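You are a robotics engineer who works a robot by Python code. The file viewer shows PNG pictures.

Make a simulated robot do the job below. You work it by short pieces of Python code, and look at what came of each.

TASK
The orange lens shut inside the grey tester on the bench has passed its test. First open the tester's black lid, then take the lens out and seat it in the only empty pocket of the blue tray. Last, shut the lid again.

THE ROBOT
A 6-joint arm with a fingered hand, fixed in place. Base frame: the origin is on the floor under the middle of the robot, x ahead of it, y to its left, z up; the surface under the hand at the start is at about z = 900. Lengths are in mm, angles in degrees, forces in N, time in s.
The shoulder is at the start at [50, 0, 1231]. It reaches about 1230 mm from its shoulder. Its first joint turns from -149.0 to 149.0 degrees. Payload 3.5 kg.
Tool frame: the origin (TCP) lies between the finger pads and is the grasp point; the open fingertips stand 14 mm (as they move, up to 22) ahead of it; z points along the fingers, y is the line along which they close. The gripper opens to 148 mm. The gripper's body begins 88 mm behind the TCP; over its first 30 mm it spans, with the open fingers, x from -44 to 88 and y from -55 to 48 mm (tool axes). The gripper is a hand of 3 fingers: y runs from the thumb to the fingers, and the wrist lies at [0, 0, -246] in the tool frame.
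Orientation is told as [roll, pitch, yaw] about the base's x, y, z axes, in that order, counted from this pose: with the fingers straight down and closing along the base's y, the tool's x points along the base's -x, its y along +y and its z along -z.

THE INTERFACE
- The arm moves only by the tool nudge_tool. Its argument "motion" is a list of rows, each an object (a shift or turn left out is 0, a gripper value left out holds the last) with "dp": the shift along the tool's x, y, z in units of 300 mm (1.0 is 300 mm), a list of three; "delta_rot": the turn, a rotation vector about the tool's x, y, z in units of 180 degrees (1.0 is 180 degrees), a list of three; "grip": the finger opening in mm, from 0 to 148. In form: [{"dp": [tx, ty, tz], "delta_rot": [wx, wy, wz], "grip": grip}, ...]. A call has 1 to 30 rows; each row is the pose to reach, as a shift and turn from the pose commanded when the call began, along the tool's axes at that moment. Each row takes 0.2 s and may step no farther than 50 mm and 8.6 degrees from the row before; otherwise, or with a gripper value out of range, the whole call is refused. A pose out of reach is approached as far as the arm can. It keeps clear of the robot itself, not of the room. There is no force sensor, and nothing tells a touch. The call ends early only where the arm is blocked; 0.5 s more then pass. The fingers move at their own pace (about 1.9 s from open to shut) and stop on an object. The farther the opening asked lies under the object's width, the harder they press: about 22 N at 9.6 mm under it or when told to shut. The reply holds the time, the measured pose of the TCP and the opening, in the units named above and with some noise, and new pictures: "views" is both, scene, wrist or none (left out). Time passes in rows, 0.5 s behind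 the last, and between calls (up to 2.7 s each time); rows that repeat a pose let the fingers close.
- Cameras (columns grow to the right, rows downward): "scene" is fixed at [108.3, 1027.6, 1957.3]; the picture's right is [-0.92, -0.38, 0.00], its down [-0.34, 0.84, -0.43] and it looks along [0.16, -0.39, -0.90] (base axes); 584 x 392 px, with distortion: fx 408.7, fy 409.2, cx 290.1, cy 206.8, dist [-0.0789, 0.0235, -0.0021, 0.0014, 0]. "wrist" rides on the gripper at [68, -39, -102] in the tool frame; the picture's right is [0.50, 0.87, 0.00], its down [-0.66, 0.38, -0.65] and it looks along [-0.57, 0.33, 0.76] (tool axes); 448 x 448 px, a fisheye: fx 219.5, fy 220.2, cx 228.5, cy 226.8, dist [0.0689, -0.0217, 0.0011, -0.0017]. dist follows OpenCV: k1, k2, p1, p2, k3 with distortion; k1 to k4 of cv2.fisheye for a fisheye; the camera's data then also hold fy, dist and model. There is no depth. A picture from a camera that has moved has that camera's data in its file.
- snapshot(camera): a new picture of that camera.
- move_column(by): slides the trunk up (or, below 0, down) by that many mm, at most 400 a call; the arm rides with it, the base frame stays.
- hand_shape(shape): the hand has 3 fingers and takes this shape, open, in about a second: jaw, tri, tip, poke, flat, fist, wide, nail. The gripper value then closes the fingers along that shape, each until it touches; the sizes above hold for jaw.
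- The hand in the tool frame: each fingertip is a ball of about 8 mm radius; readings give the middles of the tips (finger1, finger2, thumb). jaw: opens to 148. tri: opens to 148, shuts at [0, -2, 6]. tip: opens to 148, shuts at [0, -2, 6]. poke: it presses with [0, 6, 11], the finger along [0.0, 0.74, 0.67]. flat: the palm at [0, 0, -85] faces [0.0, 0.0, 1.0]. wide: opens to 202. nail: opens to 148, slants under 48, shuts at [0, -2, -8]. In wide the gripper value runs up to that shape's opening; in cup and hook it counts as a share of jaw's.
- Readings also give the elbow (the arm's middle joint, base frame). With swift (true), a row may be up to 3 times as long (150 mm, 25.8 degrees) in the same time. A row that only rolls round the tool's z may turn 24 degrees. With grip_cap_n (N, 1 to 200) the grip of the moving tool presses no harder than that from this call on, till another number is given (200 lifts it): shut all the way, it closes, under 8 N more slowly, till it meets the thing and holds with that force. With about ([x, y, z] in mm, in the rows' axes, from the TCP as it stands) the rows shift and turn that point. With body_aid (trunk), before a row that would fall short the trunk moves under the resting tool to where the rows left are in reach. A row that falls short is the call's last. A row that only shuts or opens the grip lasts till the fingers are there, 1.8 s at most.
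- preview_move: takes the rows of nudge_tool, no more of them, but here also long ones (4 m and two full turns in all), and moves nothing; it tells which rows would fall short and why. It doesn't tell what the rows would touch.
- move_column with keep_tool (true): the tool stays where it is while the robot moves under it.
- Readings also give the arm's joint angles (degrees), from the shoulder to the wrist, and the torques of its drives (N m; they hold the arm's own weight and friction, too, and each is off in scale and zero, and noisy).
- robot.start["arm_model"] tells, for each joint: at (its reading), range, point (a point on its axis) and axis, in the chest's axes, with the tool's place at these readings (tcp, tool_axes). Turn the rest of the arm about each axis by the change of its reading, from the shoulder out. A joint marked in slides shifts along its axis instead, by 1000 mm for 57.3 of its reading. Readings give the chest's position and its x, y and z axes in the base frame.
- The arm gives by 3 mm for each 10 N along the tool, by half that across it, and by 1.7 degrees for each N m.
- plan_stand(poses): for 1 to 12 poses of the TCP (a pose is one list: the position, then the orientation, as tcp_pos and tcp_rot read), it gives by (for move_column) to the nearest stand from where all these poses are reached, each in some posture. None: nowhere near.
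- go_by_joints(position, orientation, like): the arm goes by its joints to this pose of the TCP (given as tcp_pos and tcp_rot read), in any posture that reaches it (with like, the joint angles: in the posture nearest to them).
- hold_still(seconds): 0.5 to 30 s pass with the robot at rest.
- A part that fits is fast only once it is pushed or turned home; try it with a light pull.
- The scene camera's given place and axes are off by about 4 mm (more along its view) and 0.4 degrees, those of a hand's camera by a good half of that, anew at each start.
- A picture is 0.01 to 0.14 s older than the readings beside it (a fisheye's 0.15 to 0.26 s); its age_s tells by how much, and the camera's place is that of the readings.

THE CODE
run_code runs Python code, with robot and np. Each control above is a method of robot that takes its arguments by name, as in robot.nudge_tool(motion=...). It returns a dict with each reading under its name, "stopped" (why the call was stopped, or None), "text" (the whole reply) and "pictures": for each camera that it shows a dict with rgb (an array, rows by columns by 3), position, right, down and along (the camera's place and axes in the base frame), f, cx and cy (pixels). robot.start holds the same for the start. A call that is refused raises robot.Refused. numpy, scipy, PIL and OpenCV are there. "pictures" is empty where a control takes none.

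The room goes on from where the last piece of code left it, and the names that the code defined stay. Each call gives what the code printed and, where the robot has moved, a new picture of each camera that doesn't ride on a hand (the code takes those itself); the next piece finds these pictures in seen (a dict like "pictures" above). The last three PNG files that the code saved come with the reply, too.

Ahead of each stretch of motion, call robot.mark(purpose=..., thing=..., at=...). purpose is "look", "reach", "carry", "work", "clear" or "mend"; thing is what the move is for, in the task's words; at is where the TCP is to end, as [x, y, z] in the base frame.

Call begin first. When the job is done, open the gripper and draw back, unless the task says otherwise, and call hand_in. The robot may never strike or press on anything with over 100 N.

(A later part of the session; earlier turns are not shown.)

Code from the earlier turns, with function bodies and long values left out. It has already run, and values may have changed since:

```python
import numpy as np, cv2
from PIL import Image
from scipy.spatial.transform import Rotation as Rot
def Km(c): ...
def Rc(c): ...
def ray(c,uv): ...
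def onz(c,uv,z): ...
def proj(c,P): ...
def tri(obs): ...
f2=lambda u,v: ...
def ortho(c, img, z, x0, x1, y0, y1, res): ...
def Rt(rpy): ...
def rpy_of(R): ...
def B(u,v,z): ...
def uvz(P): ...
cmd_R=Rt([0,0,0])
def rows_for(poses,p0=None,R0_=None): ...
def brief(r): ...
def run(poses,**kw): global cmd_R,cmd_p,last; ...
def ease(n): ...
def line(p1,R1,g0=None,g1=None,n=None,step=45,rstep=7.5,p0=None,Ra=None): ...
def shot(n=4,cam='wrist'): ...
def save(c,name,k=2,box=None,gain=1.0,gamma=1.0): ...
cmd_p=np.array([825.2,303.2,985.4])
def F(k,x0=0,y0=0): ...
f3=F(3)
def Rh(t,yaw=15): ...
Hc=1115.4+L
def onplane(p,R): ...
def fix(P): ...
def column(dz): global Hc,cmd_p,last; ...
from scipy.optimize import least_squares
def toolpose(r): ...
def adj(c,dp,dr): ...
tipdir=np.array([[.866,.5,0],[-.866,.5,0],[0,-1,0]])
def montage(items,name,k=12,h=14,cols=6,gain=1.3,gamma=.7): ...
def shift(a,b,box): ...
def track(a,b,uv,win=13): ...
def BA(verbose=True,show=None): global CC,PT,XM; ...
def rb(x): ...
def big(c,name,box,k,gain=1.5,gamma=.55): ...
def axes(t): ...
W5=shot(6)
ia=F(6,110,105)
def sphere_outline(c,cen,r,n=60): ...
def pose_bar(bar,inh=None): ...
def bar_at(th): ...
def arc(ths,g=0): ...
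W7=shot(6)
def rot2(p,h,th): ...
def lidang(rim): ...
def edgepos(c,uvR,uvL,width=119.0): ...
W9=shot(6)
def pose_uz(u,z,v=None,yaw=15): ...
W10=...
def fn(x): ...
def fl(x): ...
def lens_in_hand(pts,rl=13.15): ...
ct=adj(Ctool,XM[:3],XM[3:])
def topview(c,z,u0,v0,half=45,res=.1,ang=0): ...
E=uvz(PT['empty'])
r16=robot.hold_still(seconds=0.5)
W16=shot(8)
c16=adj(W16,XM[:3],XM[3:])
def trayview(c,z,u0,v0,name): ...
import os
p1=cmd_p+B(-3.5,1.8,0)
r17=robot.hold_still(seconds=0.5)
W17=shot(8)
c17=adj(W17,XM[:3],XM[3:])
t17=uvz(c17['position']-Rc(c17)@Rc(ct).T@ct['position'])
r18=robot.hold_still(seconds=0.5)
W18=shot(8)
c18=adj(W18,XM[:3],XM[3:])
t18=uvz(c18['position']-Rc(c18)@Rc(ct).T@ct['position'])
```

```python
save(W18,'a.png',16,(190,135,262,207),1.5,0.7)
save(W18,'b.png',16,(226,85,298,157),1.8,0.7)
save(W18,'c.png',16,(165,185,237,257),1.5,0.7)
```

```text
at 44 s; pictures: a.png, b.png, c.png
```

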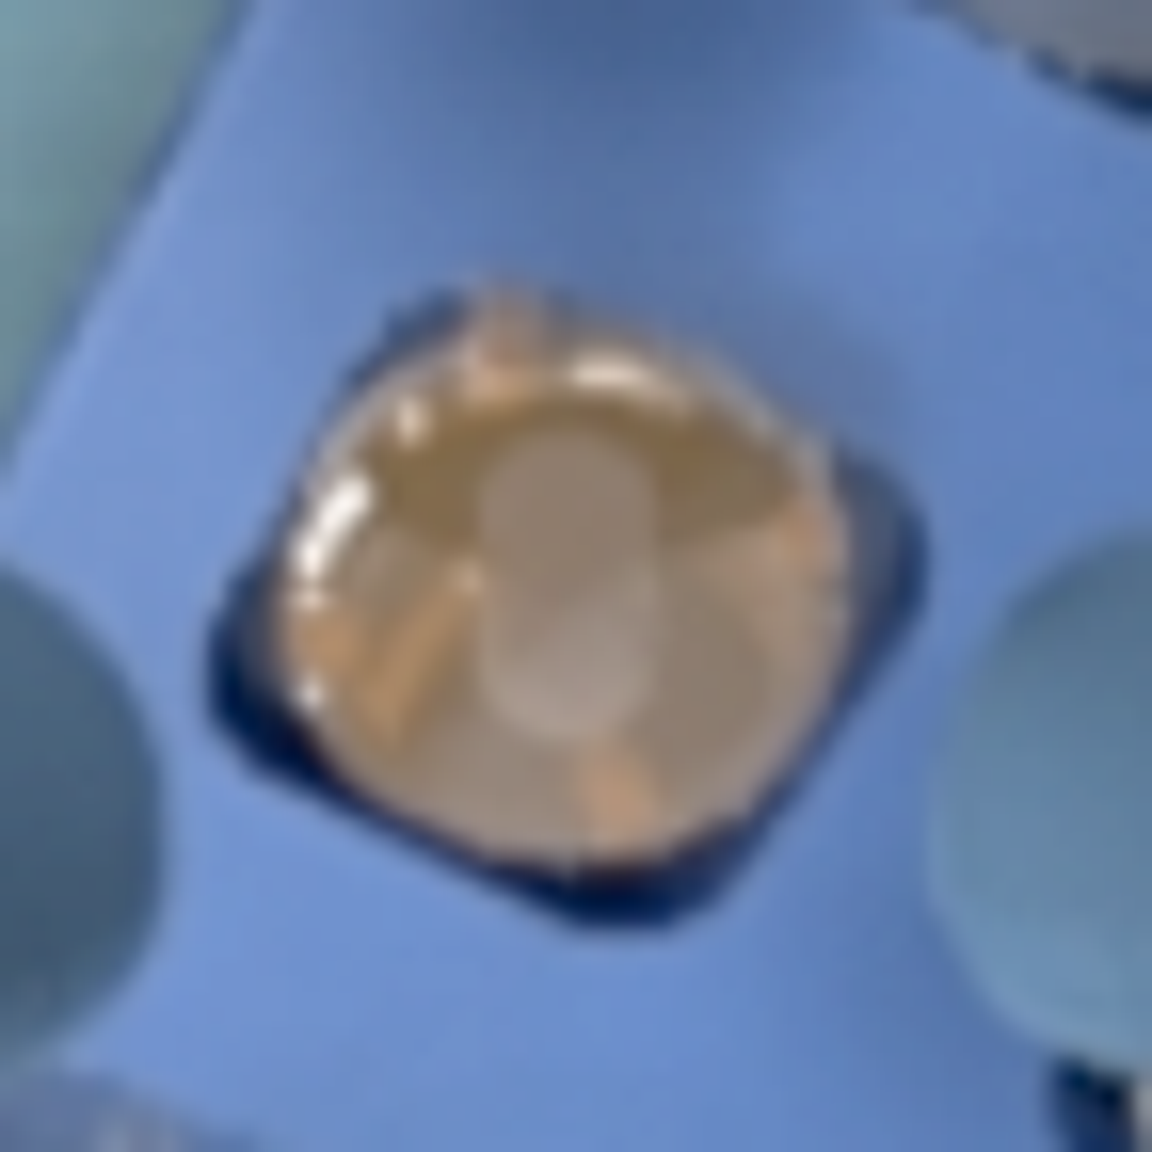

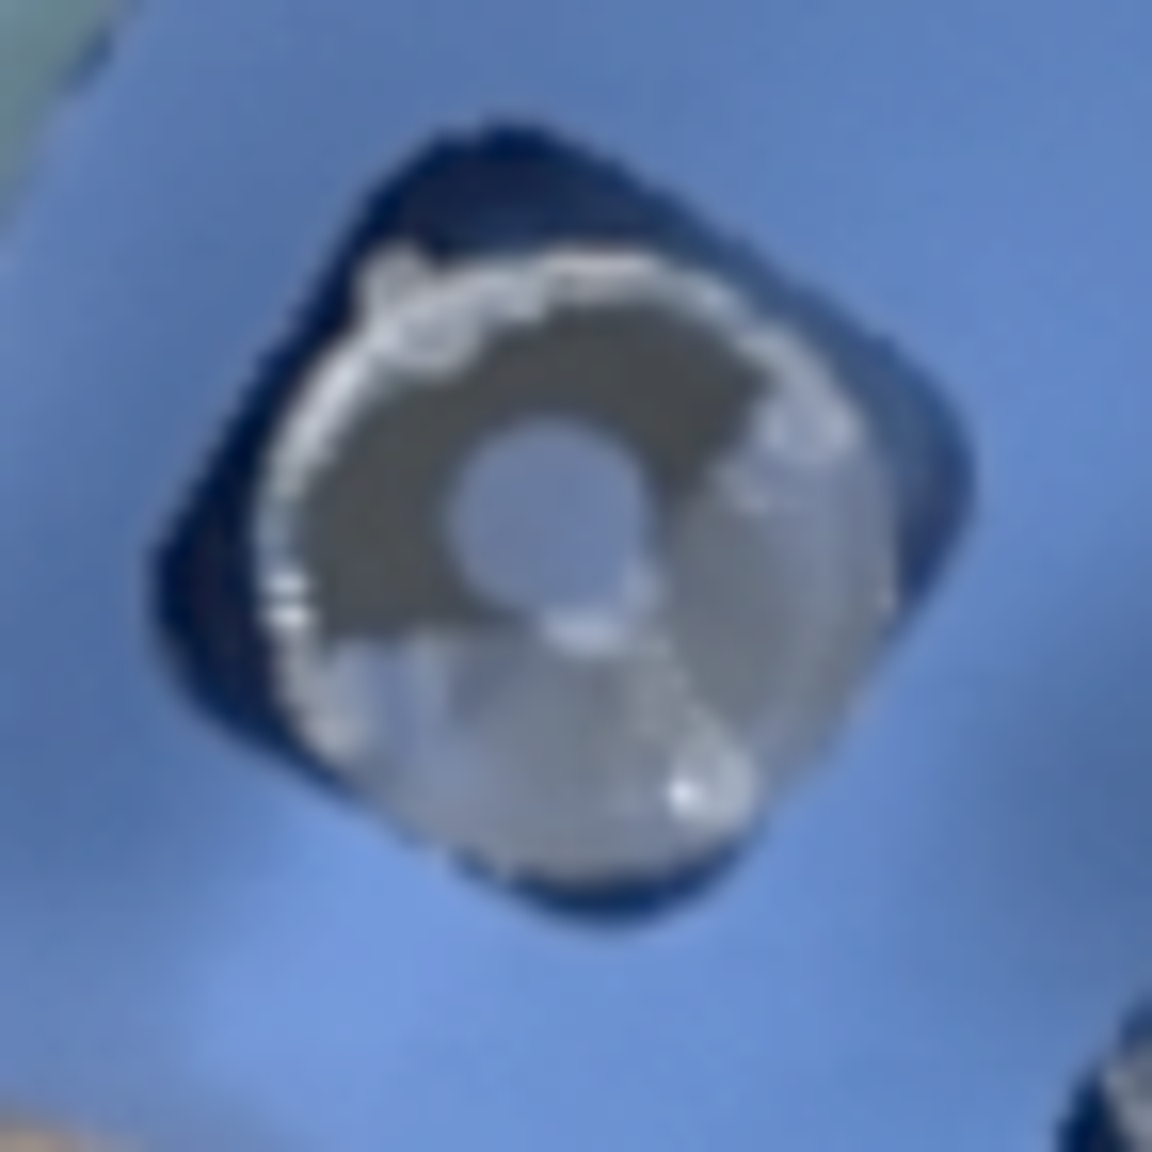

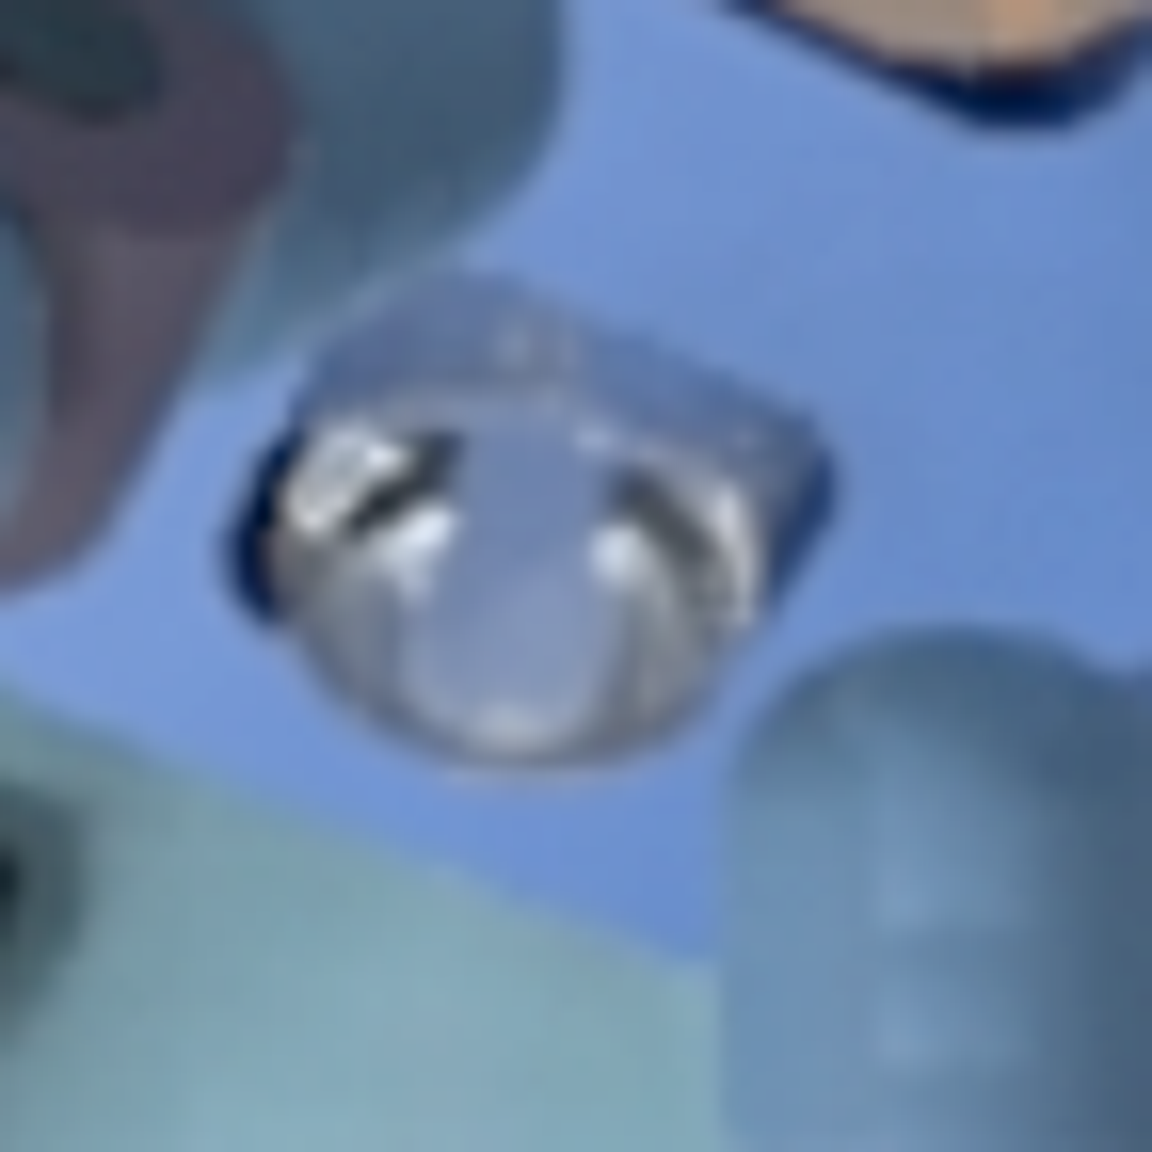

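```python
A_=F(16,190,135);B_=F(16,226,85);C_=F(16,165,185)
zt=t18[2]-49.0
def circ(c,pts,z):
    Q=uvz(onz(c,np.array(pts),z))[:,:2]
    s=least_squares(lambda x:np.linalg.norm(Q-x[:2],axis=1)-x[2],np.r_[Q.mean(0),10]);return s.x.round(2).tolist(),float(np.abs(s.fun).max().round(2))
topO=[A_(*p) for p in [(275,615),(305,725),(400,815),(560,868),(720,828),(820,720),(853,600)]]
botO=[A_(*p) for p in [(480,515),(505,455),(567,430),(630,455),(657,515)]]
topN=[B_(*p) for p in [(270,680),(350,800),(470,868),(590,888),(740,840),(850,720),(898,570),(880,470)]]
botN=[B_(*p) for p in [(447,520),(478,445),(550,415),(625,445),(655,520),(480,592)]]
topM=[C_(*p) for p in [(272,570),(310,685),(420,765),(540,785),(660,755),(735,670),(768,580)]]
for h in (4,6,8): print('top',h,circ(c18,topO,zt+h),circ(c18,topN,zt+h),circ(c18,topM,zt+h))
for h in (-4,-6,-8,-10): print('bot',h,circ(c18,botO,zt+h),circ(c18,botN,zt+h))
a=np.radians(5);pc=np.array([t18[0]+.6,t18[1]-.3]);ev=np.array([-np.sin(a),np.cos(a)]);print('pockets',pc,pc+50*ev,pc-50*ev,'cam',uvz(c18['position']))
print('leg tops',uvz(onz(c18,np.array([A_(500,385),A_(805,545),A_(618,822),A_(320,650)]),zt+4)))
print('leg tops N',uvz(onz(c18,np.array([B_(430,335),B_(805,430),B_(712,790),B_(325,710)]),zt+4)))
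```

```text
top 4 ([678.17, 196.95, 13.55], 0.23) ([675.85, 243.89, 13.54], 0.18) ([684.42, 143.71, 13.69], 0.63)
top 6 ([677.61, 197.79, 13.37], 0.23) ([675.32, 244.1, 13.36], 0.18) ([683.78, 145.26, 13.5], 0.62)
top 8 ([677.05, 198.63, 13.18], 0.22) ([674.8, 244.31, 13.18], 0.18) ([683.14, 146.81, 13.32], 0.61)
bot -4 ([677.32, 198.49, 4.3], 0.05) ([675.16, 244.62, 4.58], 0.03)
bot -6 ([677.83, 197.71, 4.35], 0.05) ([675.66, 244.43, 4.63], 0.03)
bot -8 ([678.35, 196.93, 4.41], 0.05) ([676.15, 244.24, 4.69], 0.03)
bot -10 ([678.87, 196.15, 4.46], 0.05) ([676.64, 244.05, 4.75], 0.03)
pockets [679.4 194.9] [675.  244.7] [683.7 145.1] cam [ 636.5  259.7 1069.2]
leg tops [[669.1 205.1 919.9]
 [685.2 206.5 919.9]
 [686.6 189.3 919.9]
 [669.6 189.1 919.9]]
leg tops N [[664.5 248.5 919.9]
 [679.3 254.8 919.9]
 [686.2 240.2 919.9]
 [670.7 233.1 919.9]]
at 44 s; pictures: none, as the robot has not moved
```

```python
c9=adj(W9,XM[:3],XM[3:]);c10=adj(W10,XM[:3],XM[3:]);c7=adj(W7,XM[:3],XM[3:]);c5=adj(W5,XM[:3],XM[3:])
print('rim open',edgepos(c9,f3(190,603),f3(1158,599))[0],edgepos(c10,f3(482,894),f3(880,895))[0])
print('closed top front',edgepos(c5,ia(212,888),ia(1168,893))[0],uvz(PT['ltFL']),uvz(PT['ltFR']))
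s=least_squares(rb,[686,999,4]);print('bar',s.x)
BAR=np.array([680.7,1007.4]);HIN=np.array([834.2,983.0]);BOPEN=np.array([864.5,1135.3])
print(np.linalg.norm(BAR-HIN),np.linalg.norm(BOPEN-HIN),bar_at(92.3))
def handpts(w):
    r=w/2+8;pts=[]
    ch=np.array([[r,6],[r+10.5,-14.5],[40+.43*w,-39.5],[38,-88]])
    for d in tipdir:
        for a,b in zip(ch[:-1],ch[1:]):
            for s in np.linspace(0,1,5):
                q=a+(b-a)*s;pts.append(np.r_[d[:2]*q[0],q[1],12])
    pts+=[[0,0,-110,55],[0,0,-170,50],[0,0,-246,60],[72,-42,-108,28]]
    return np.array(pts)
def boxd(Q,lo,hi): return np.linalg.norm(np.maximum(np.maximum(np.array(lo)-Q,Q-np.array(hi)),0),axis=1)
def clear(p,R,w,lid=True):
    H=handpts(w);Q=uvz(p+H[:,:3]@R.T)
    bx=dict(tester=([640,405,900],[850,668,975]),tray=([590,-30,900],[920,390,923]),lid=([829,499,980],[877,621,1107]),handle=([860,515,1100],[870,605,1140]))
    return {k:round(float((boxd(Q,*b)-H[:,3]).min())) for k,b in bx.items()}
from scipy.interpolate import PchipInterpolator
pe,Re,te=pose_bar(BOPEN,np.array([6.,30.]));ue=uvz(pe);print(ue,te)
u0=uvz(cmd_p);ss=[0,.2,.45,.7,.87,1]
fu=PchipInterpolator(ss,[u0[0],690,728,775,808,ue[0]]);fv=PchipInterpolator(ss,[u0[1],228,360,500,552,ue[1]])
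ft=PchipInterpolator(ss,[0,21,46,65,72.5,te]);fy=PchipInterpolator(ss,[-40,-29,-11,6,13,15])
P=[]
for s in ease(18):
    R=Rh(float(ft(s)),float(fy(s)));p=onplane(B(float(fu(s)),float(fv(s)),0),R);P.append((p,R,30 if s>.3 else 34))
prev=(cmd_p,cmd_R)
for p,R,g in P:
    print(uvz(p),round(np.linalg.norm(p-prev[0])),round(np.degrees(Rot.from_matrix(prev[1].T@R).magnitude()),1),clear(p,R,g));prev=(p,R)
P+=[P[-1]]
print(robot.preview_move(motion=rows_for(P))['text'])
```

```text
rim open [ 832.3 1104.9  560.3] [ 832.1 1103.2  561.9]
closed top front [ 712.3 1018.3  559.4] [ 711.2  619.3 1018.7] [ 712.   500.4 1017.8]
bar [ 680.5 1007.6    4. ]
155.42718552428337 155.2848350612512 [ 864.7 1135.4]
[ 834.1  560.3 1138.4] 72.82053622745559
[679.3 195.1 965.5] 1 2.4 {'tester': 145, 'tray': 24, 'lid': 273, 'handle': 315}
[680.8 199.1 967. ] 5 4.9 {'tester': 142, 'tray': 23, 'lid': 270, 'handle': 313}
[684.4 210.2 971.8] 13 7.4 {'tester': 136, 'tray': 25, 'lid': 262, 'handle': 303}
[689.  224.9 979.7] 17 7.5 {'tester': 124, 'tray': 31, 'lid': 250, 'handle': 291}
[695.2 245.4 990.5] 24 7.6 {'tester': 108, 'tray': 40, 'lid': 233, 'handle': 273}
[ 704.2  277.5 1004.3] 36 7.9 {'tester': 88, 'tray': 53, 'lid': 208, 'handle': 248}
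[ 714.9  315.5 1020.2] 42 7.9 {'tester': 66, 'tray': 68, 'lid': 178, 'handle': 217}
[ 725.9  353.1 1037. ] 43 7.5 {'tester': 52, 'tray': 84, 'lid': 146, 'handle': 188}
[ 736.7  388.8 1054.1] 41 7.0 {'tester': 56, 'tray': 101, 'lid': 113, 'handle': 155}
[ 748.4  427.2 1071.8] 44 6.9 {'tester': 67, 'tray': 121, 'lid': 81, 'handle': 120}
[ 760.5  464.  1089. ] 42 6.5 {'tester': 70, 'tray': 146, 'lid': 54, 'handle': 88}
[ 772.6  494.9 1104.4] 37 5.5 {'tester': 74, 'tray': 166, 'lid': 33, 'handle': 64}
[ 784.6  519.5 1118.5] 31 4.8 {'tester': 79, 'tray': 183, 'lid': 30, 'handle': 49}
[ 796.7  540.6 1131.4] 28 4.2 {'tester': 85, 'tray': 199, 'lid': 20, 'handle': 39}
[ 809.   552.5 1137.2] 18 2.4 {'tester': 87, 'tray': 207, 'lid': 13, 'handle': 30}
[ 821.4  558.  1138.1] 14 1.2 {'tester': 88, 'tray': 210, 'lid': 7, 'handle': 20}
[ 829.8  560.  1138.4] 9 0.5 {'tester': 88, 'tray': 211, 'lid': 7, 'handle': 14}
[ 834.1  560.3 1138.4] 4 0.1 {'tester': 88, 'tray': 211, 'lid': 7, 'handle': 11}
every row is in reach
fingertips at the last pose, as now bent (base frame): [[181.0, 1004.0, 1124.0], [204.0, 997.0, 1159.0], [211.0, 974.0, 1124.0]]
at 44 s; pictures: scene
```

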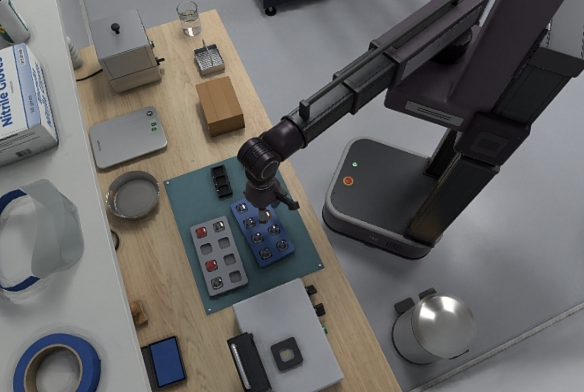

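```python
robot.mark(purpose='reach',thing="handle of the tester's black lid",at=list(pose_bar(BOPEN,np.array([3.7,0.]))[0]))
r19=run(P,grip_cap_n=12)
W19=shot(8); c19=adj(W19,XM[:3],XM[3:]); save(W19,'a.png',3,None,1.2,0.75)
S19=shot(10,'scene');save(S19,'b.png',12,(220,180,305,275),1.4,.75)
print(uvz(cmd_p),proj(c19,B(BOPEN[0],560,BOPEN[1]))*3)
```

```text
t 47.7 uvz [ 834.5  560.5 1138.8] rot [58.0, -56.0, -17.7] w 28.5 chest 1211.5 stop None
  q [-91.6, 0.0, 10.3, 11.6, -66.9, -49.0, 14.2] tq [0.42, 0.11, 0.07, 0.13, -0.67, 0.37, -0.06] tips [[19.9, 11.0, 6.2], [-19.9, 12.1, 6.3], [-0.6, -23.0, 5.9]]
[ 834.1  560.3 1138.4] [667.4 573. ]
at 48 s; pictures: scene, a.png, b.png
```

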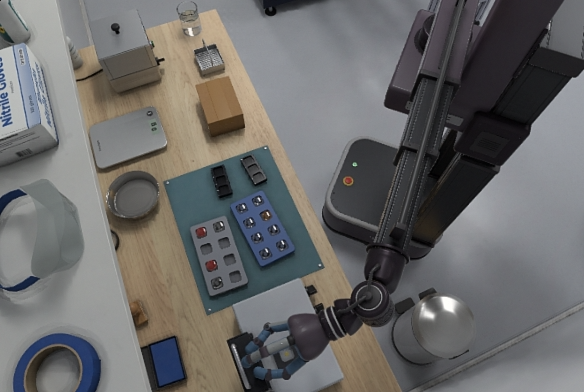

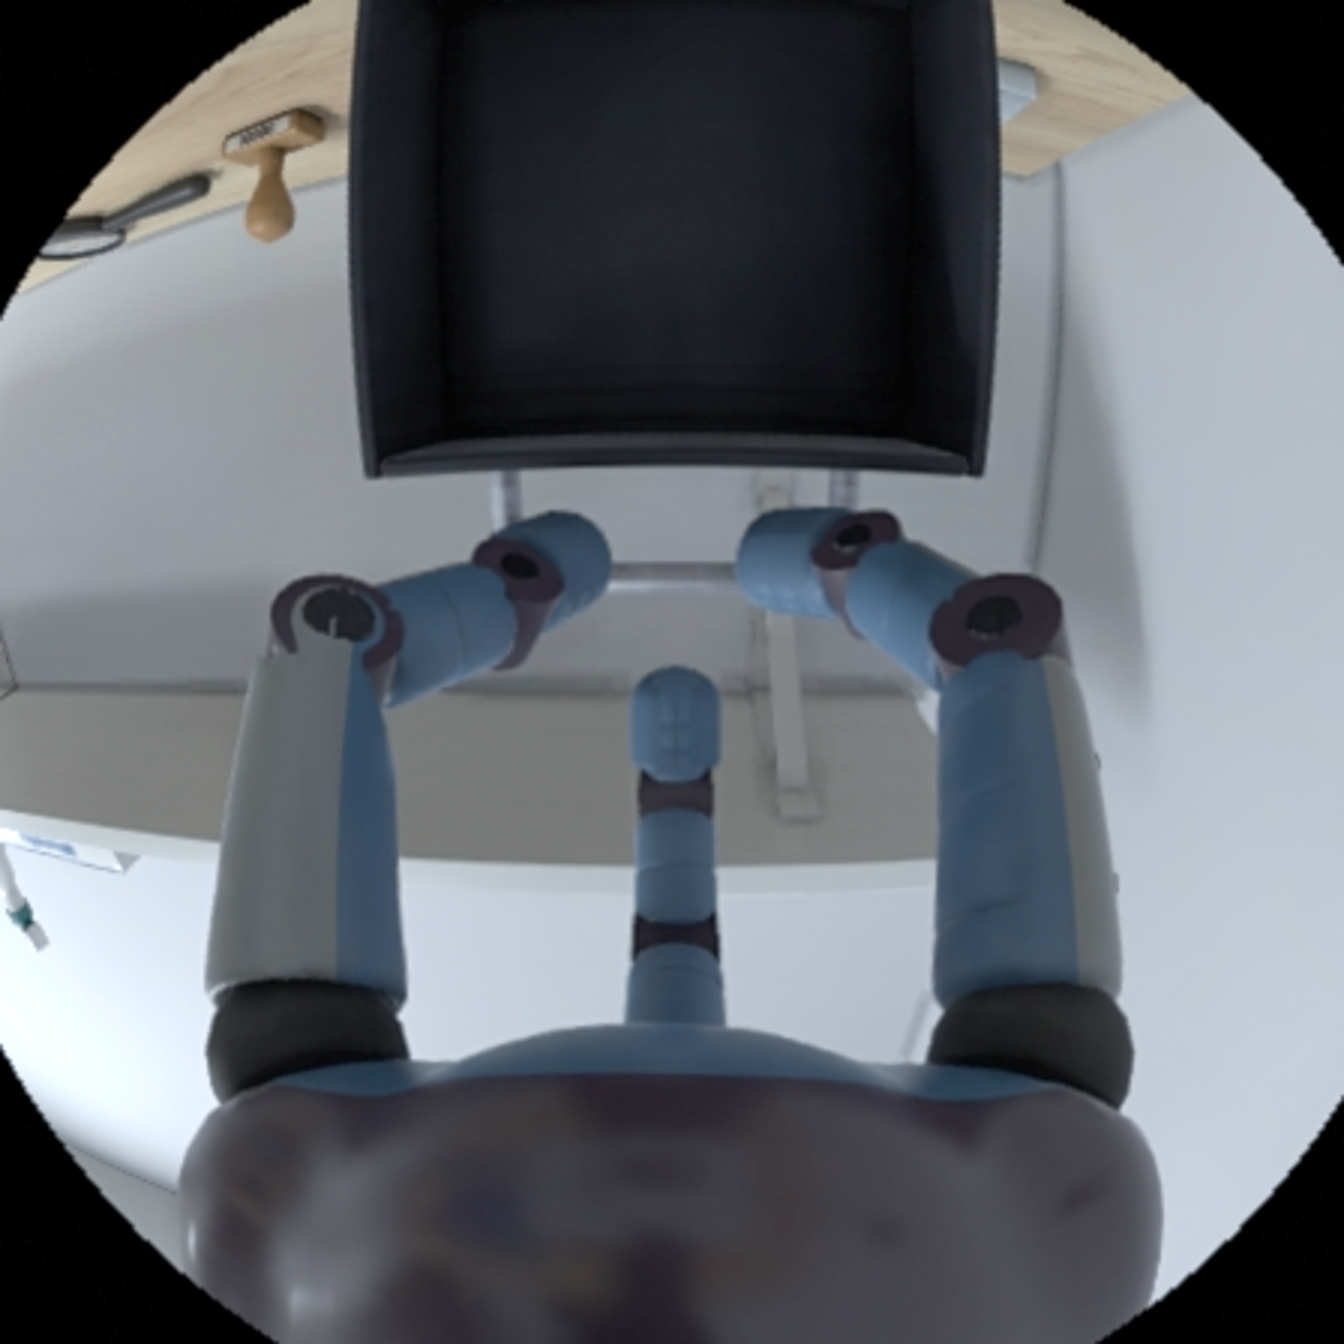

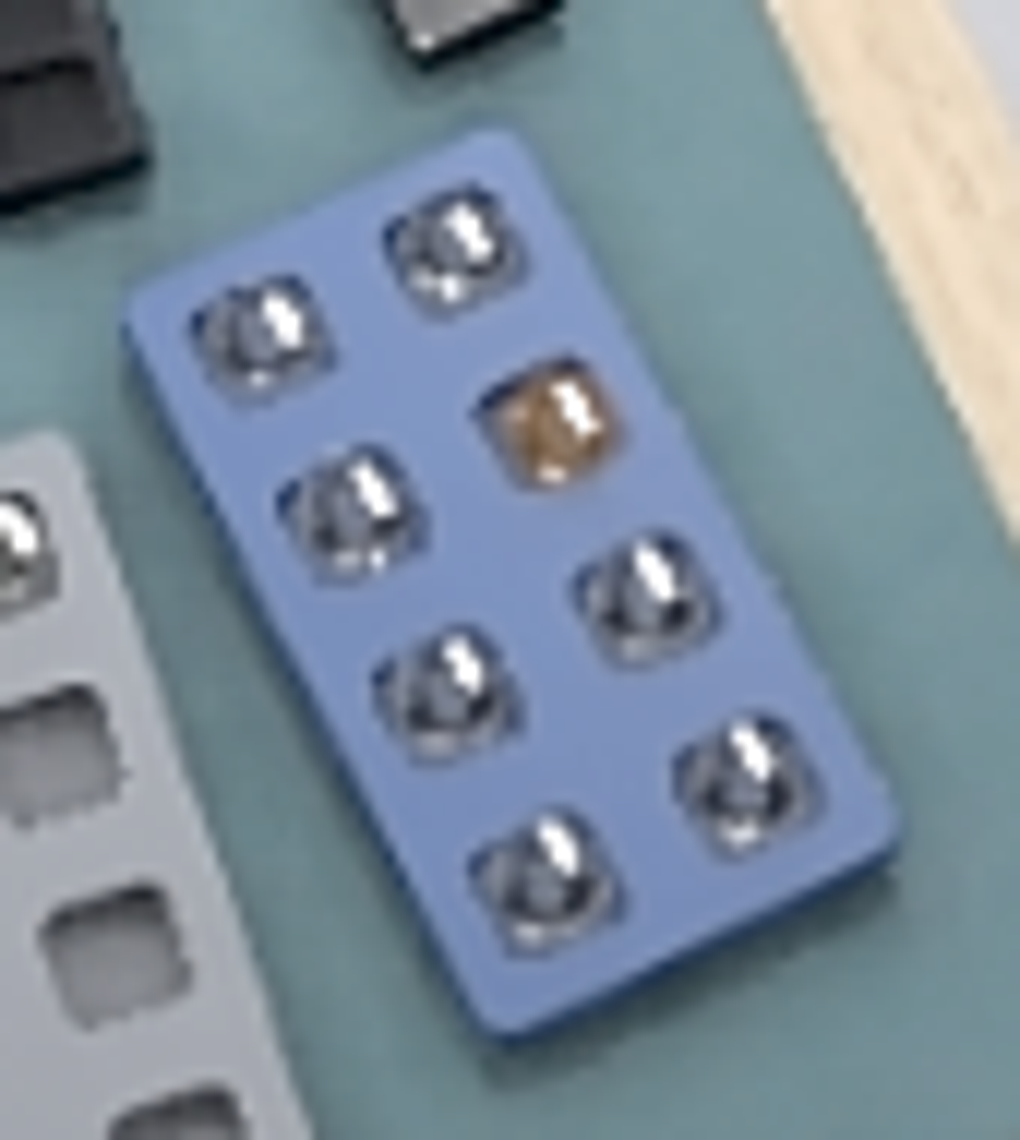

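```python
e=edgepos(c19,f3(364,477),f3(986,476))[0]
d=uvz(ray(c19,f3(672,578)));o=uvz(c19['position']);bb=o+d*(e[0]+32.2-o[0])/d[0]
tc=uvz(c19['position']-Rc(c19)@Rc(ct).T@ct['position']);off=tc-uvz(cmd_p)
print('rim',e,'bar',bb,'tcp(cam)',tc,'off',off)
bcmd=np.array([bb[0]-off[0],bb[2]-off[2]]);print('bar in commanded frame',bcmd)
BO=BOPEN+np.clip(bcmd-BOPEN,-2,2)*.7
INH=np.array([4.0,3.8])
P=[]
for l,z,g in [(5.8,24,30),(5.6,15,30),(5.3,8,28),(4.8,4.8,23),(4.2,3.8,17),(4,3.8,0),(4,3.8,0)]:
    p,R,t=pose_bar(BO,np.array([l,z]));P.append((p,R,g))
r20=run(P,grip_cap_n=12)
W20=shot(6); save(W20,'a.png',6,(110,105,350,325),1.3,0.7);print(uvz(cmd_p),BO)
```

```text
rim [ 833.1 1106.8  561.6] bar [ 865.3  560.8 1136.5] tcp(cam) [ 834.5  561.1 1139.6] off [0.4 0.8 1.2]
bar in commanded frame [ 864.9 1135.3]
t 49.8 uvz [ 861.7  560.9 1130.2] rot [56.2, -55.4, -16.2] w 15.6 chest 1210.1 stop None
  q [-90.1, 0.0, 10.8, 12.1, -64.8, -48.0, 12.4] tq [-0.01, 0.1, 0.01, -0.01, -1.16, 0.48, -0.01] tips [[9.0, 3.2, 3.6], [-11.9, 6.0, 3.9], [-0.3, -10.8, 4.1]]
[ 859.9  560.3 1132.7] [ 864.8 1135.3]
at 50 s; pictures: scene, a.png
```

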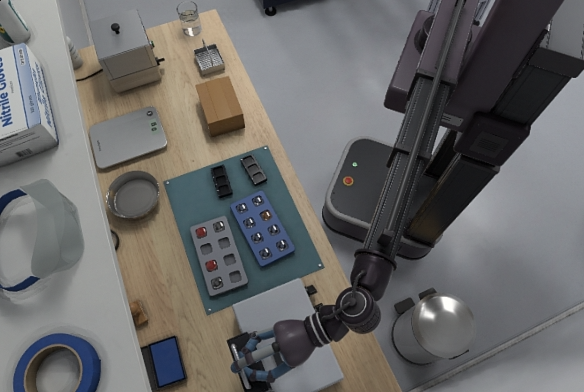

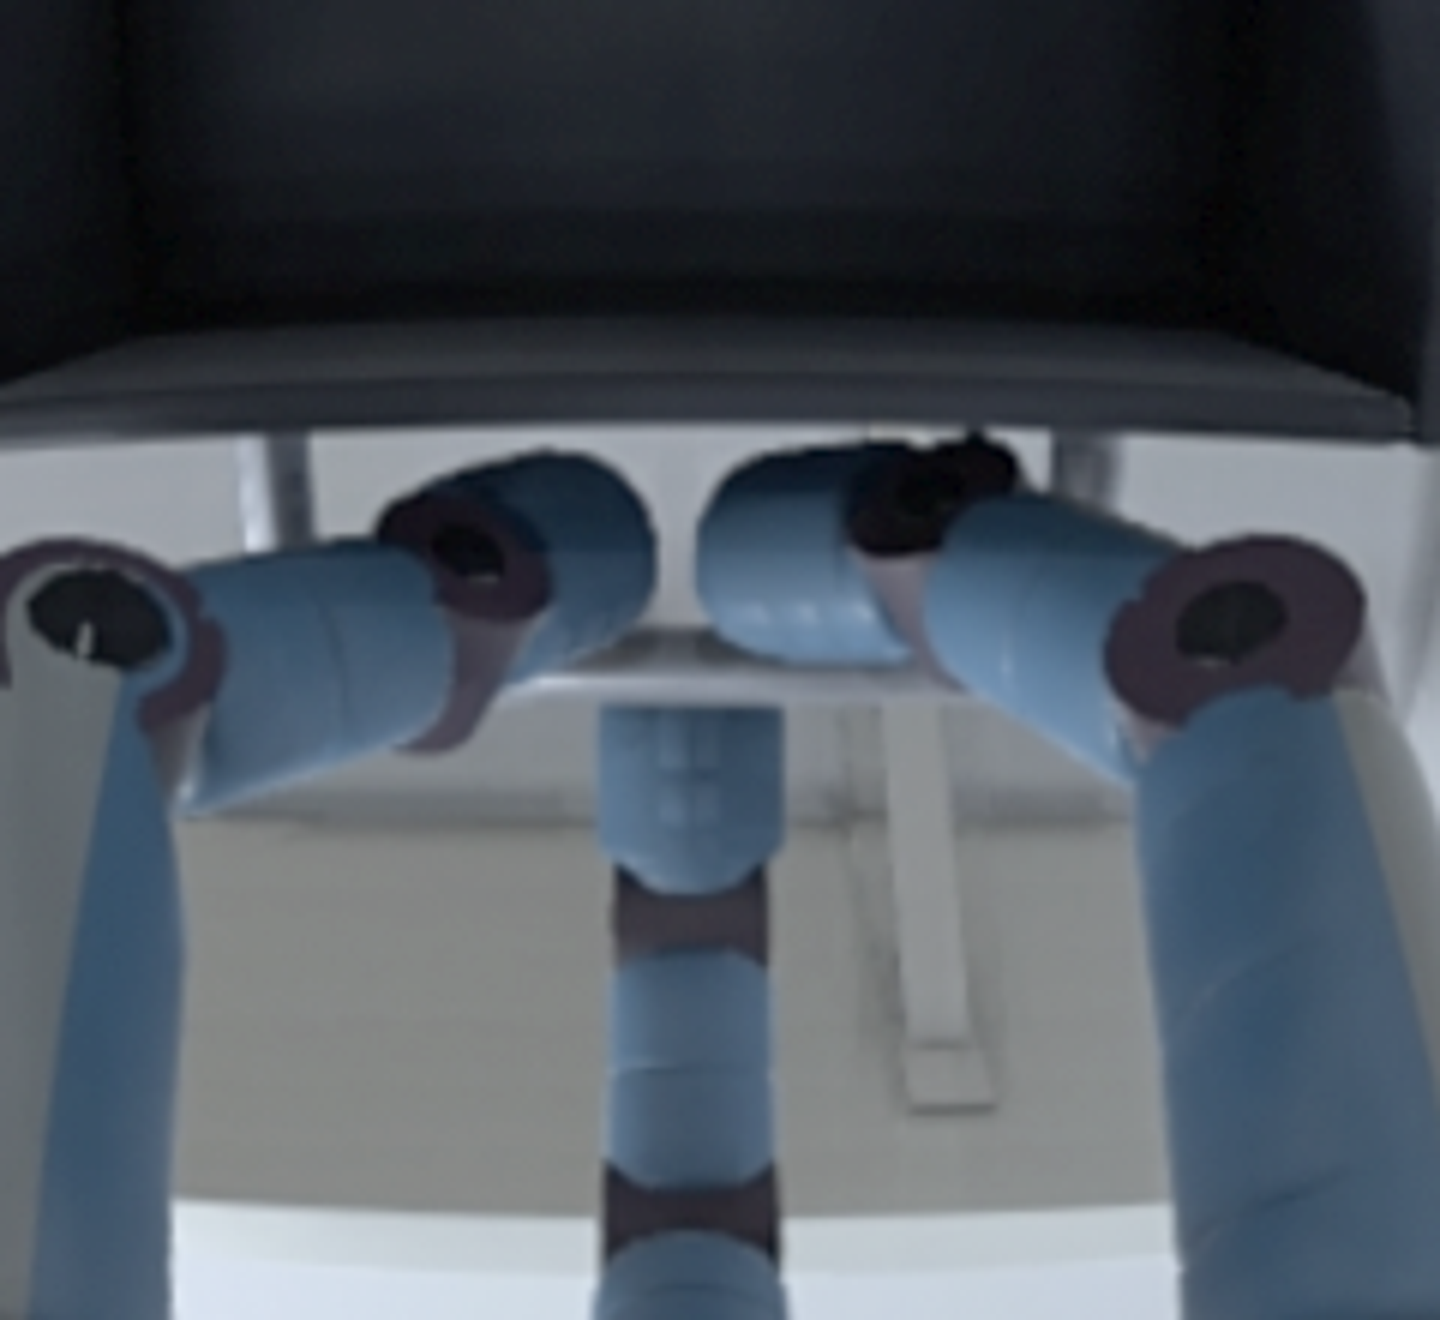

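```python
INH=np.array([5.0,2.8])
ths=[91,88,83,77,70,63,56,49,42,35,28.5,22.5,17,12,8,4.8,2.5,1,0,0]
P=arc(ths)
prev=(cmd_p,cmd_R)
print([(round(np.linalg.norm(a[0]-b[0])),round(np.degrees(Rot.from_matrix(a[1].T@b[1]).magnitude()),1)) for a,b in zip(P[:-1],P[1:])])
pv=robot.preview_move(motion=rows_for(P));print(pv['text'],uvz(P[-1][0]),pose_bar(BAR)[2])
robot.mark(purpose='work',thing="tester's black lid",at=list(P[-1][0]))
if 'would fall short' not in pv['text']:
    r21=run(P)
    W21=shot(8); save(W21,'a.png',6,(110,105,350,325),1.3,0.65); save(W21,'b.png',3,None,1.2,.75)
```

```text
[(8, np.float64(0.3)), (14, np.float64(0.3)), (16, np.float64(0.1)), (19, np.float64(0.6)), (19, np.float64(1.2)), (19, np.float64(1.7)), (19, np.float64(2.2)), (19, np.float64(2.8)), (19, np.float64(3.3)), (18, np.float64(3.6)), (16, np.float64(3.7)), (15, np.float64(3.8)), (13, np.float64(3.9)), (11, np.float64(3.4)), (8, np.float64(2.9)), (6, np.float64(2.2)), (4, np.float64(1.5)), (3, np.float64(1.1)), (0, np.float64(0.0))]
every row is in reach
fingertips at the last pose, as now bent (base frame): [[74.0, 878.0, 1001.0], [92.0, 885.0, 1011.0], [87.0, 867.0, 1000.0]] [ 675.   560.3 1006.9] 33.84751733378378
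t 54.0 uvz [ 679.3  560.9 1007.1] rot [18.5, -28.8, 10.2] w 7.0 chest 1211.4 stop None
  q [-94.6, 0.0, 9.2, 10.4, -27.2, -68.9, -5.2] tq [-3.94, 0.14, -4.96, -5.28, 0.77, -0.51, -0.05] tips [[5.3, 3.4, 3.8], [-7.3, 4.5, 3.8], [-0.1, -6.2, 4.0]]
at 54 s; pictures: scene, a.png, b.png
```

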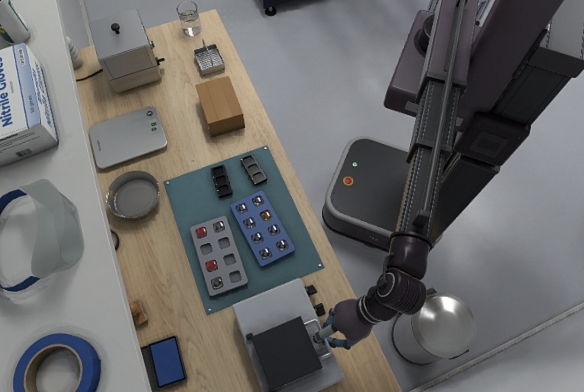

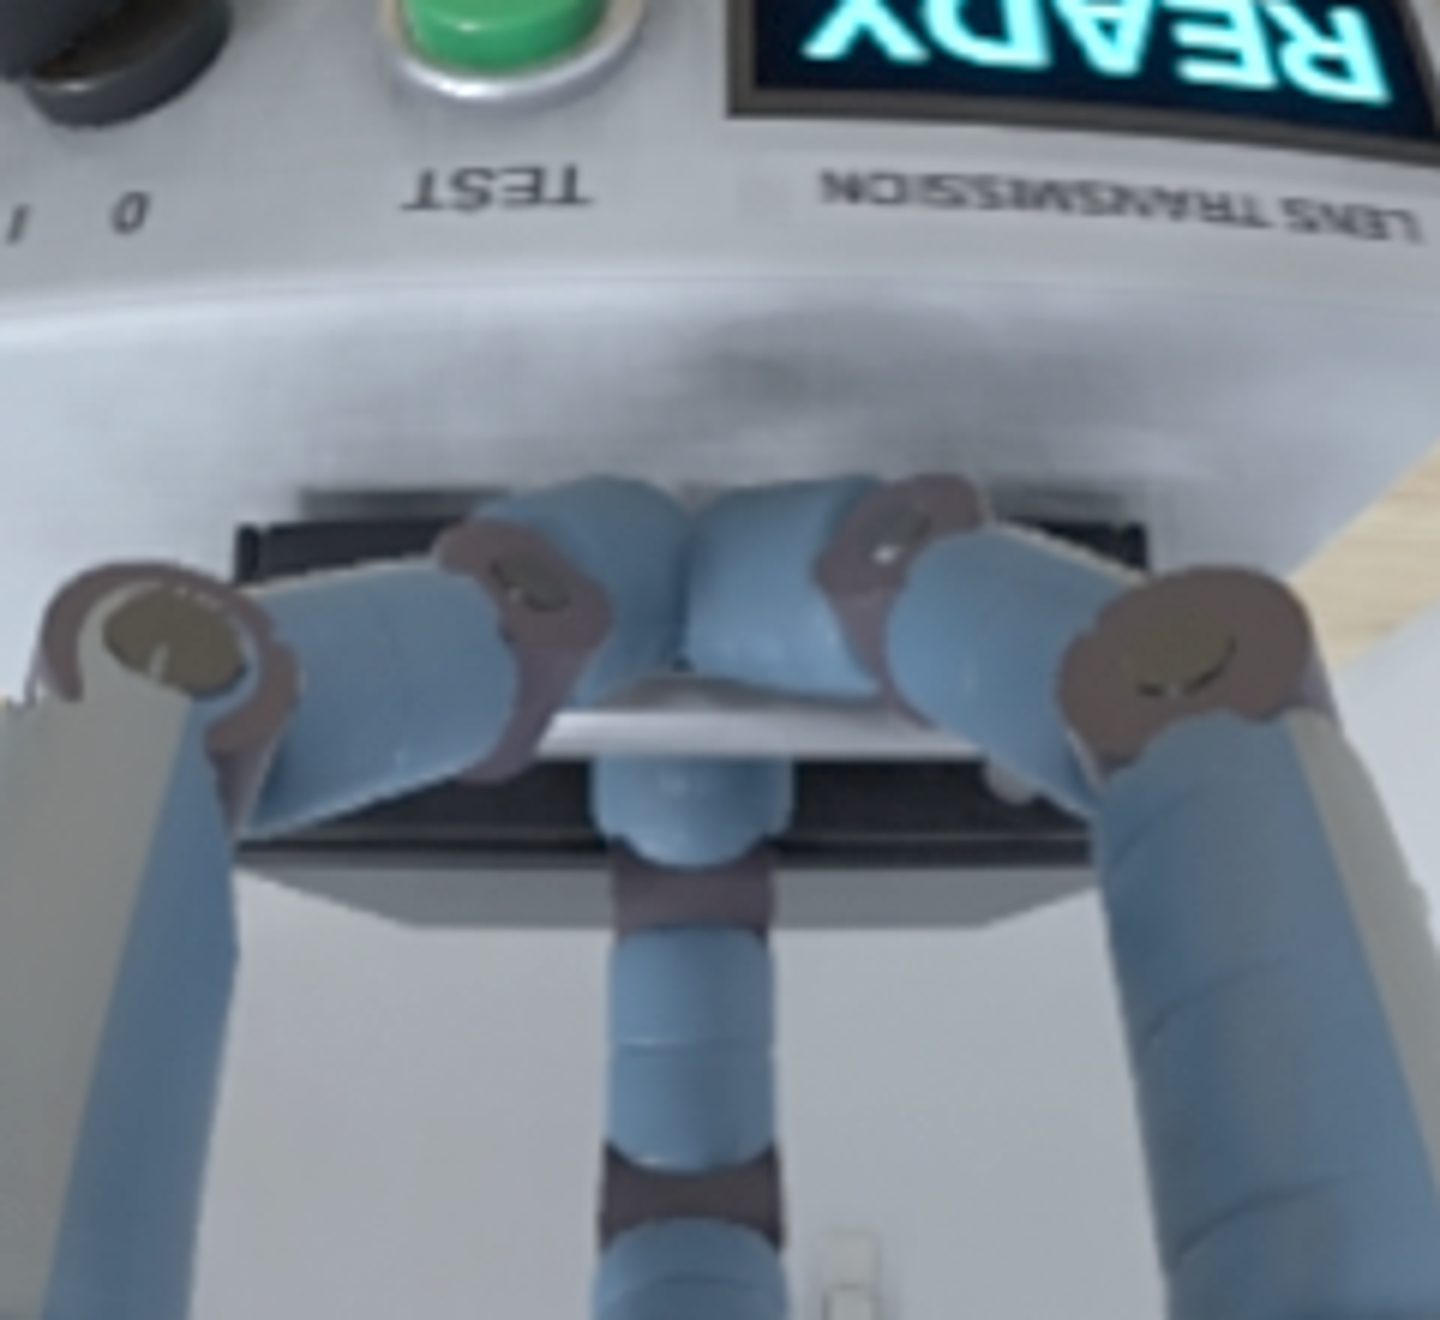

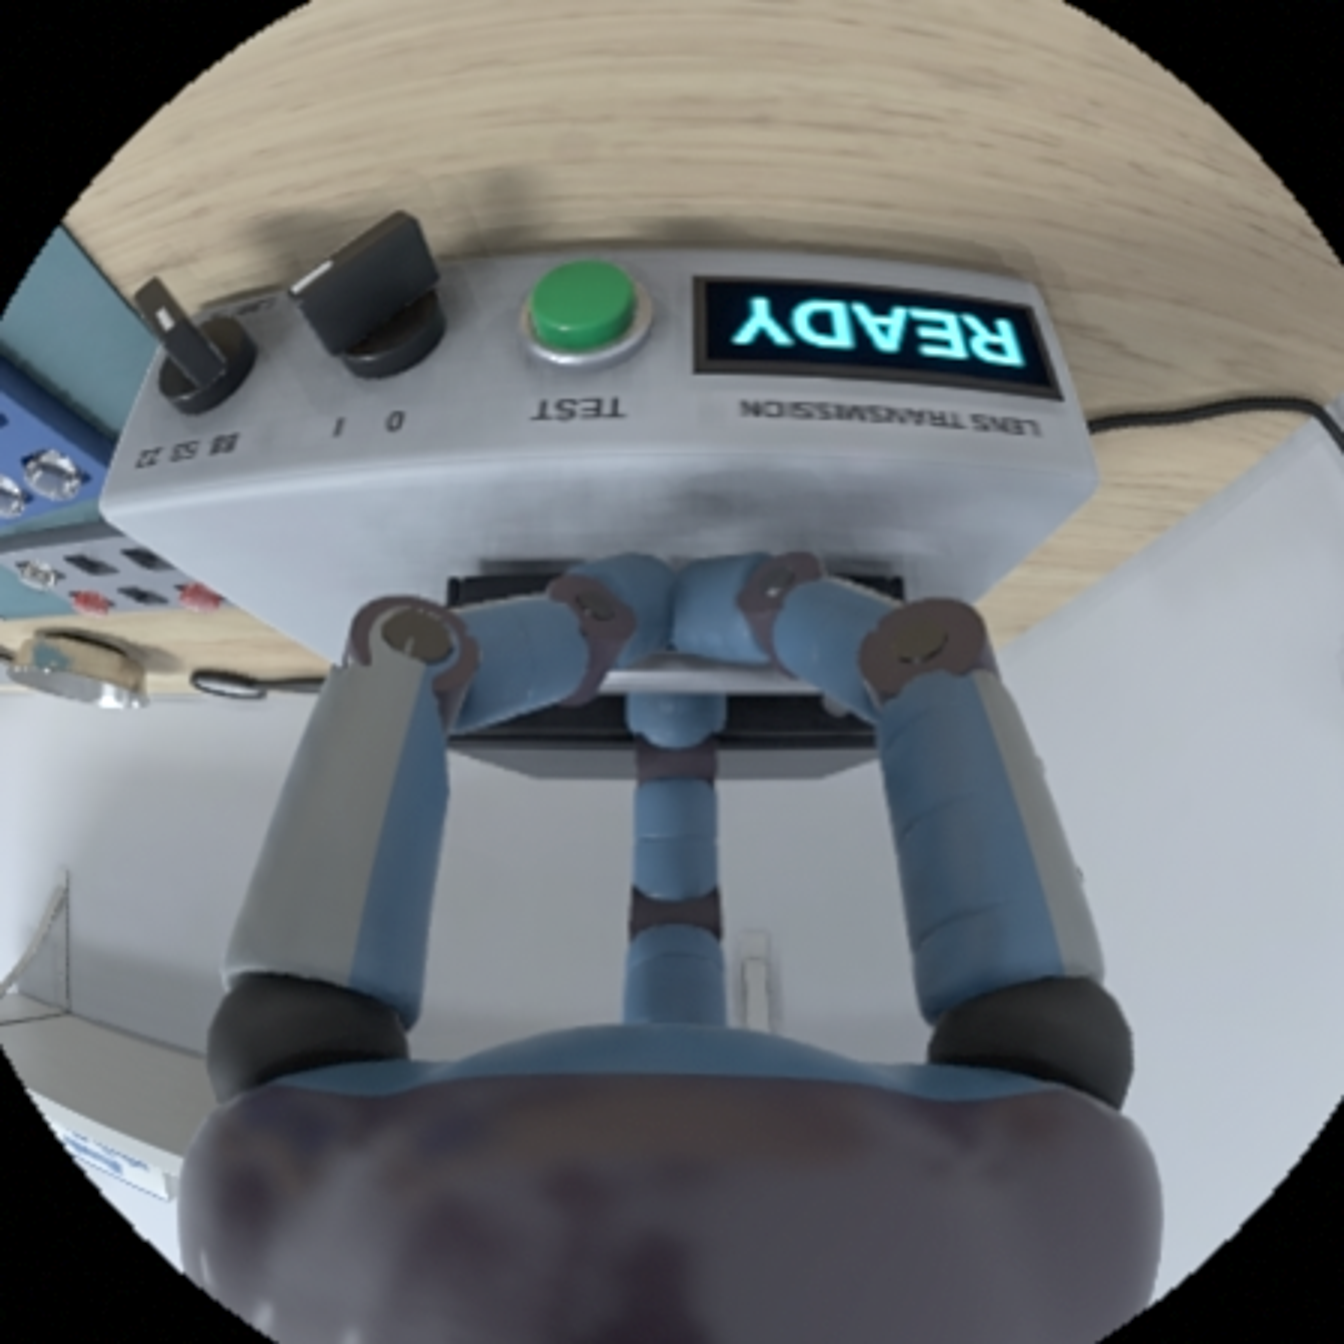

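```python
c21=adj(W21,XM[:3],XM[3:])
def reg(c,obs):
    # refine camera pose on fixed tester features
    def f(x):
        cc=adj(c,x[:3],x[3:]);return np.r_[np.concatenate([(proj(cc,PT[n])-uv)/.4 for n,uv in obs.items()]),x[:3]/1.5,x[3:]/.25]
    s=least_squares(f,np.zeros(6));print('reg',s.x.round(2).tolist(),np.abs(s.fun[:-6]).max()*.4);return adj(c,s.x[:3],s.x[3:])
c21r=reg(c21,dict(d1=ia(727,118),d2=f3(1064,402),d3=f3(693,276)))
for c in (c21,c21r):
    print('rim',edgepos(c,ia(236,524),ia(1144,524)),'back top',edgepos(c,ia(412,926),ia(982,926))[0])
    o=uvz(c['position'])
    for nm,uv,u in (('rim',ia(240,524),712),('topfront',ia(400,866),712),('bar',ia(690,714),680.3),('backtop',ia(500,927),829)):
        d=uvz(ray(c,uv));print(nm,o+d*(u-o[0])/d[0])
c=CC['W5'];o=uvz(c['position'])
for nm,uv,u in (('rim',ia(690,588),712),('topfront',ia(400,888),712),('bar',ia(690,703.5),680.5),('backtop',ia(500,1077),829)):
    d=uvz(ray(c,uv));print('closed',nm,o+d*(u-o[0])/d[0])
print('tcp(cam)',uvz(c21r['position']-Rc(c21r)@Rc(ct).T@ct['position']),uvz(cmd_p))
```

```text
reg [-0.35, 1.06, 0.15, -0.13, -0.09, 0.06] 0.37693710610935227
rim (array([710.5, 978.4, 560.2]), array([-0. , -0.1, -0. ,  0.1])) back top [ 828.8 1015.7  560.7]
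rim [712.  500.7 977.8]
topfront [ 712.   525.7 1022.9]
bar [ 680.3  560.9 1013.2]
backtop [ 829.   519.9 1015.7]
rim (array([711.1, 979.7, 559.6]), array([ 0.,  0.,  0., -0.])) back top [ 829.3 1017.2  559.9]
rim [712.  500.3 979.3]
topfront [ 712.   525.2 1024.2]
bar [ 680.3  560.4 1014.6]
backtop [ 829.   519.1 1017.3]
closed rim [712.  560.  975.1]
closed topfront [ 712.   524.7 1017.2]
closed bar [ 680.5  560.4 1008. ]
closed backtop [ 829.  520. 1019.]
tcp(cam) [ 680.4  559.6 1006.6] [ 675.   560.3 1006.9]
at 54 s; pictures: none, as the robot has not moved
```

```python
P=[pose_uz(u,z)+(0,) for u,z in [(675.3,1004),(676,1001),(677,998.6),(677.5,997.6),(677.5,997.6)]]
robot.mark(purpose='work',thing="tester's black lid",at=list(P[-1][0]))
r22=run(P)
W22=shot(8); save(W22,'a.png',6,(110,105,350,325),1.3,0.65); save(W22,'b.png',3,None,1.2,.75)
```

```text
t 56.2 uvz [679.4 559.7 997.3] rot [15.9, -25.5, 11.5] w 0.1 chest 1209.3 stop None
  q [-93.7, 0.0, 9.5, 10.7, -23.3, -70.9, -7.4] tq [0.36, 0.12, -0.28, -0.29, -0.31, 0.29, -0.03] tips [[5.5, 5.2, 6.2], [-7.2, 3.8, 3.8], [0.2, -4.8, 5.1]]
at 56 s; pictures: scene, a.png, b.png
```

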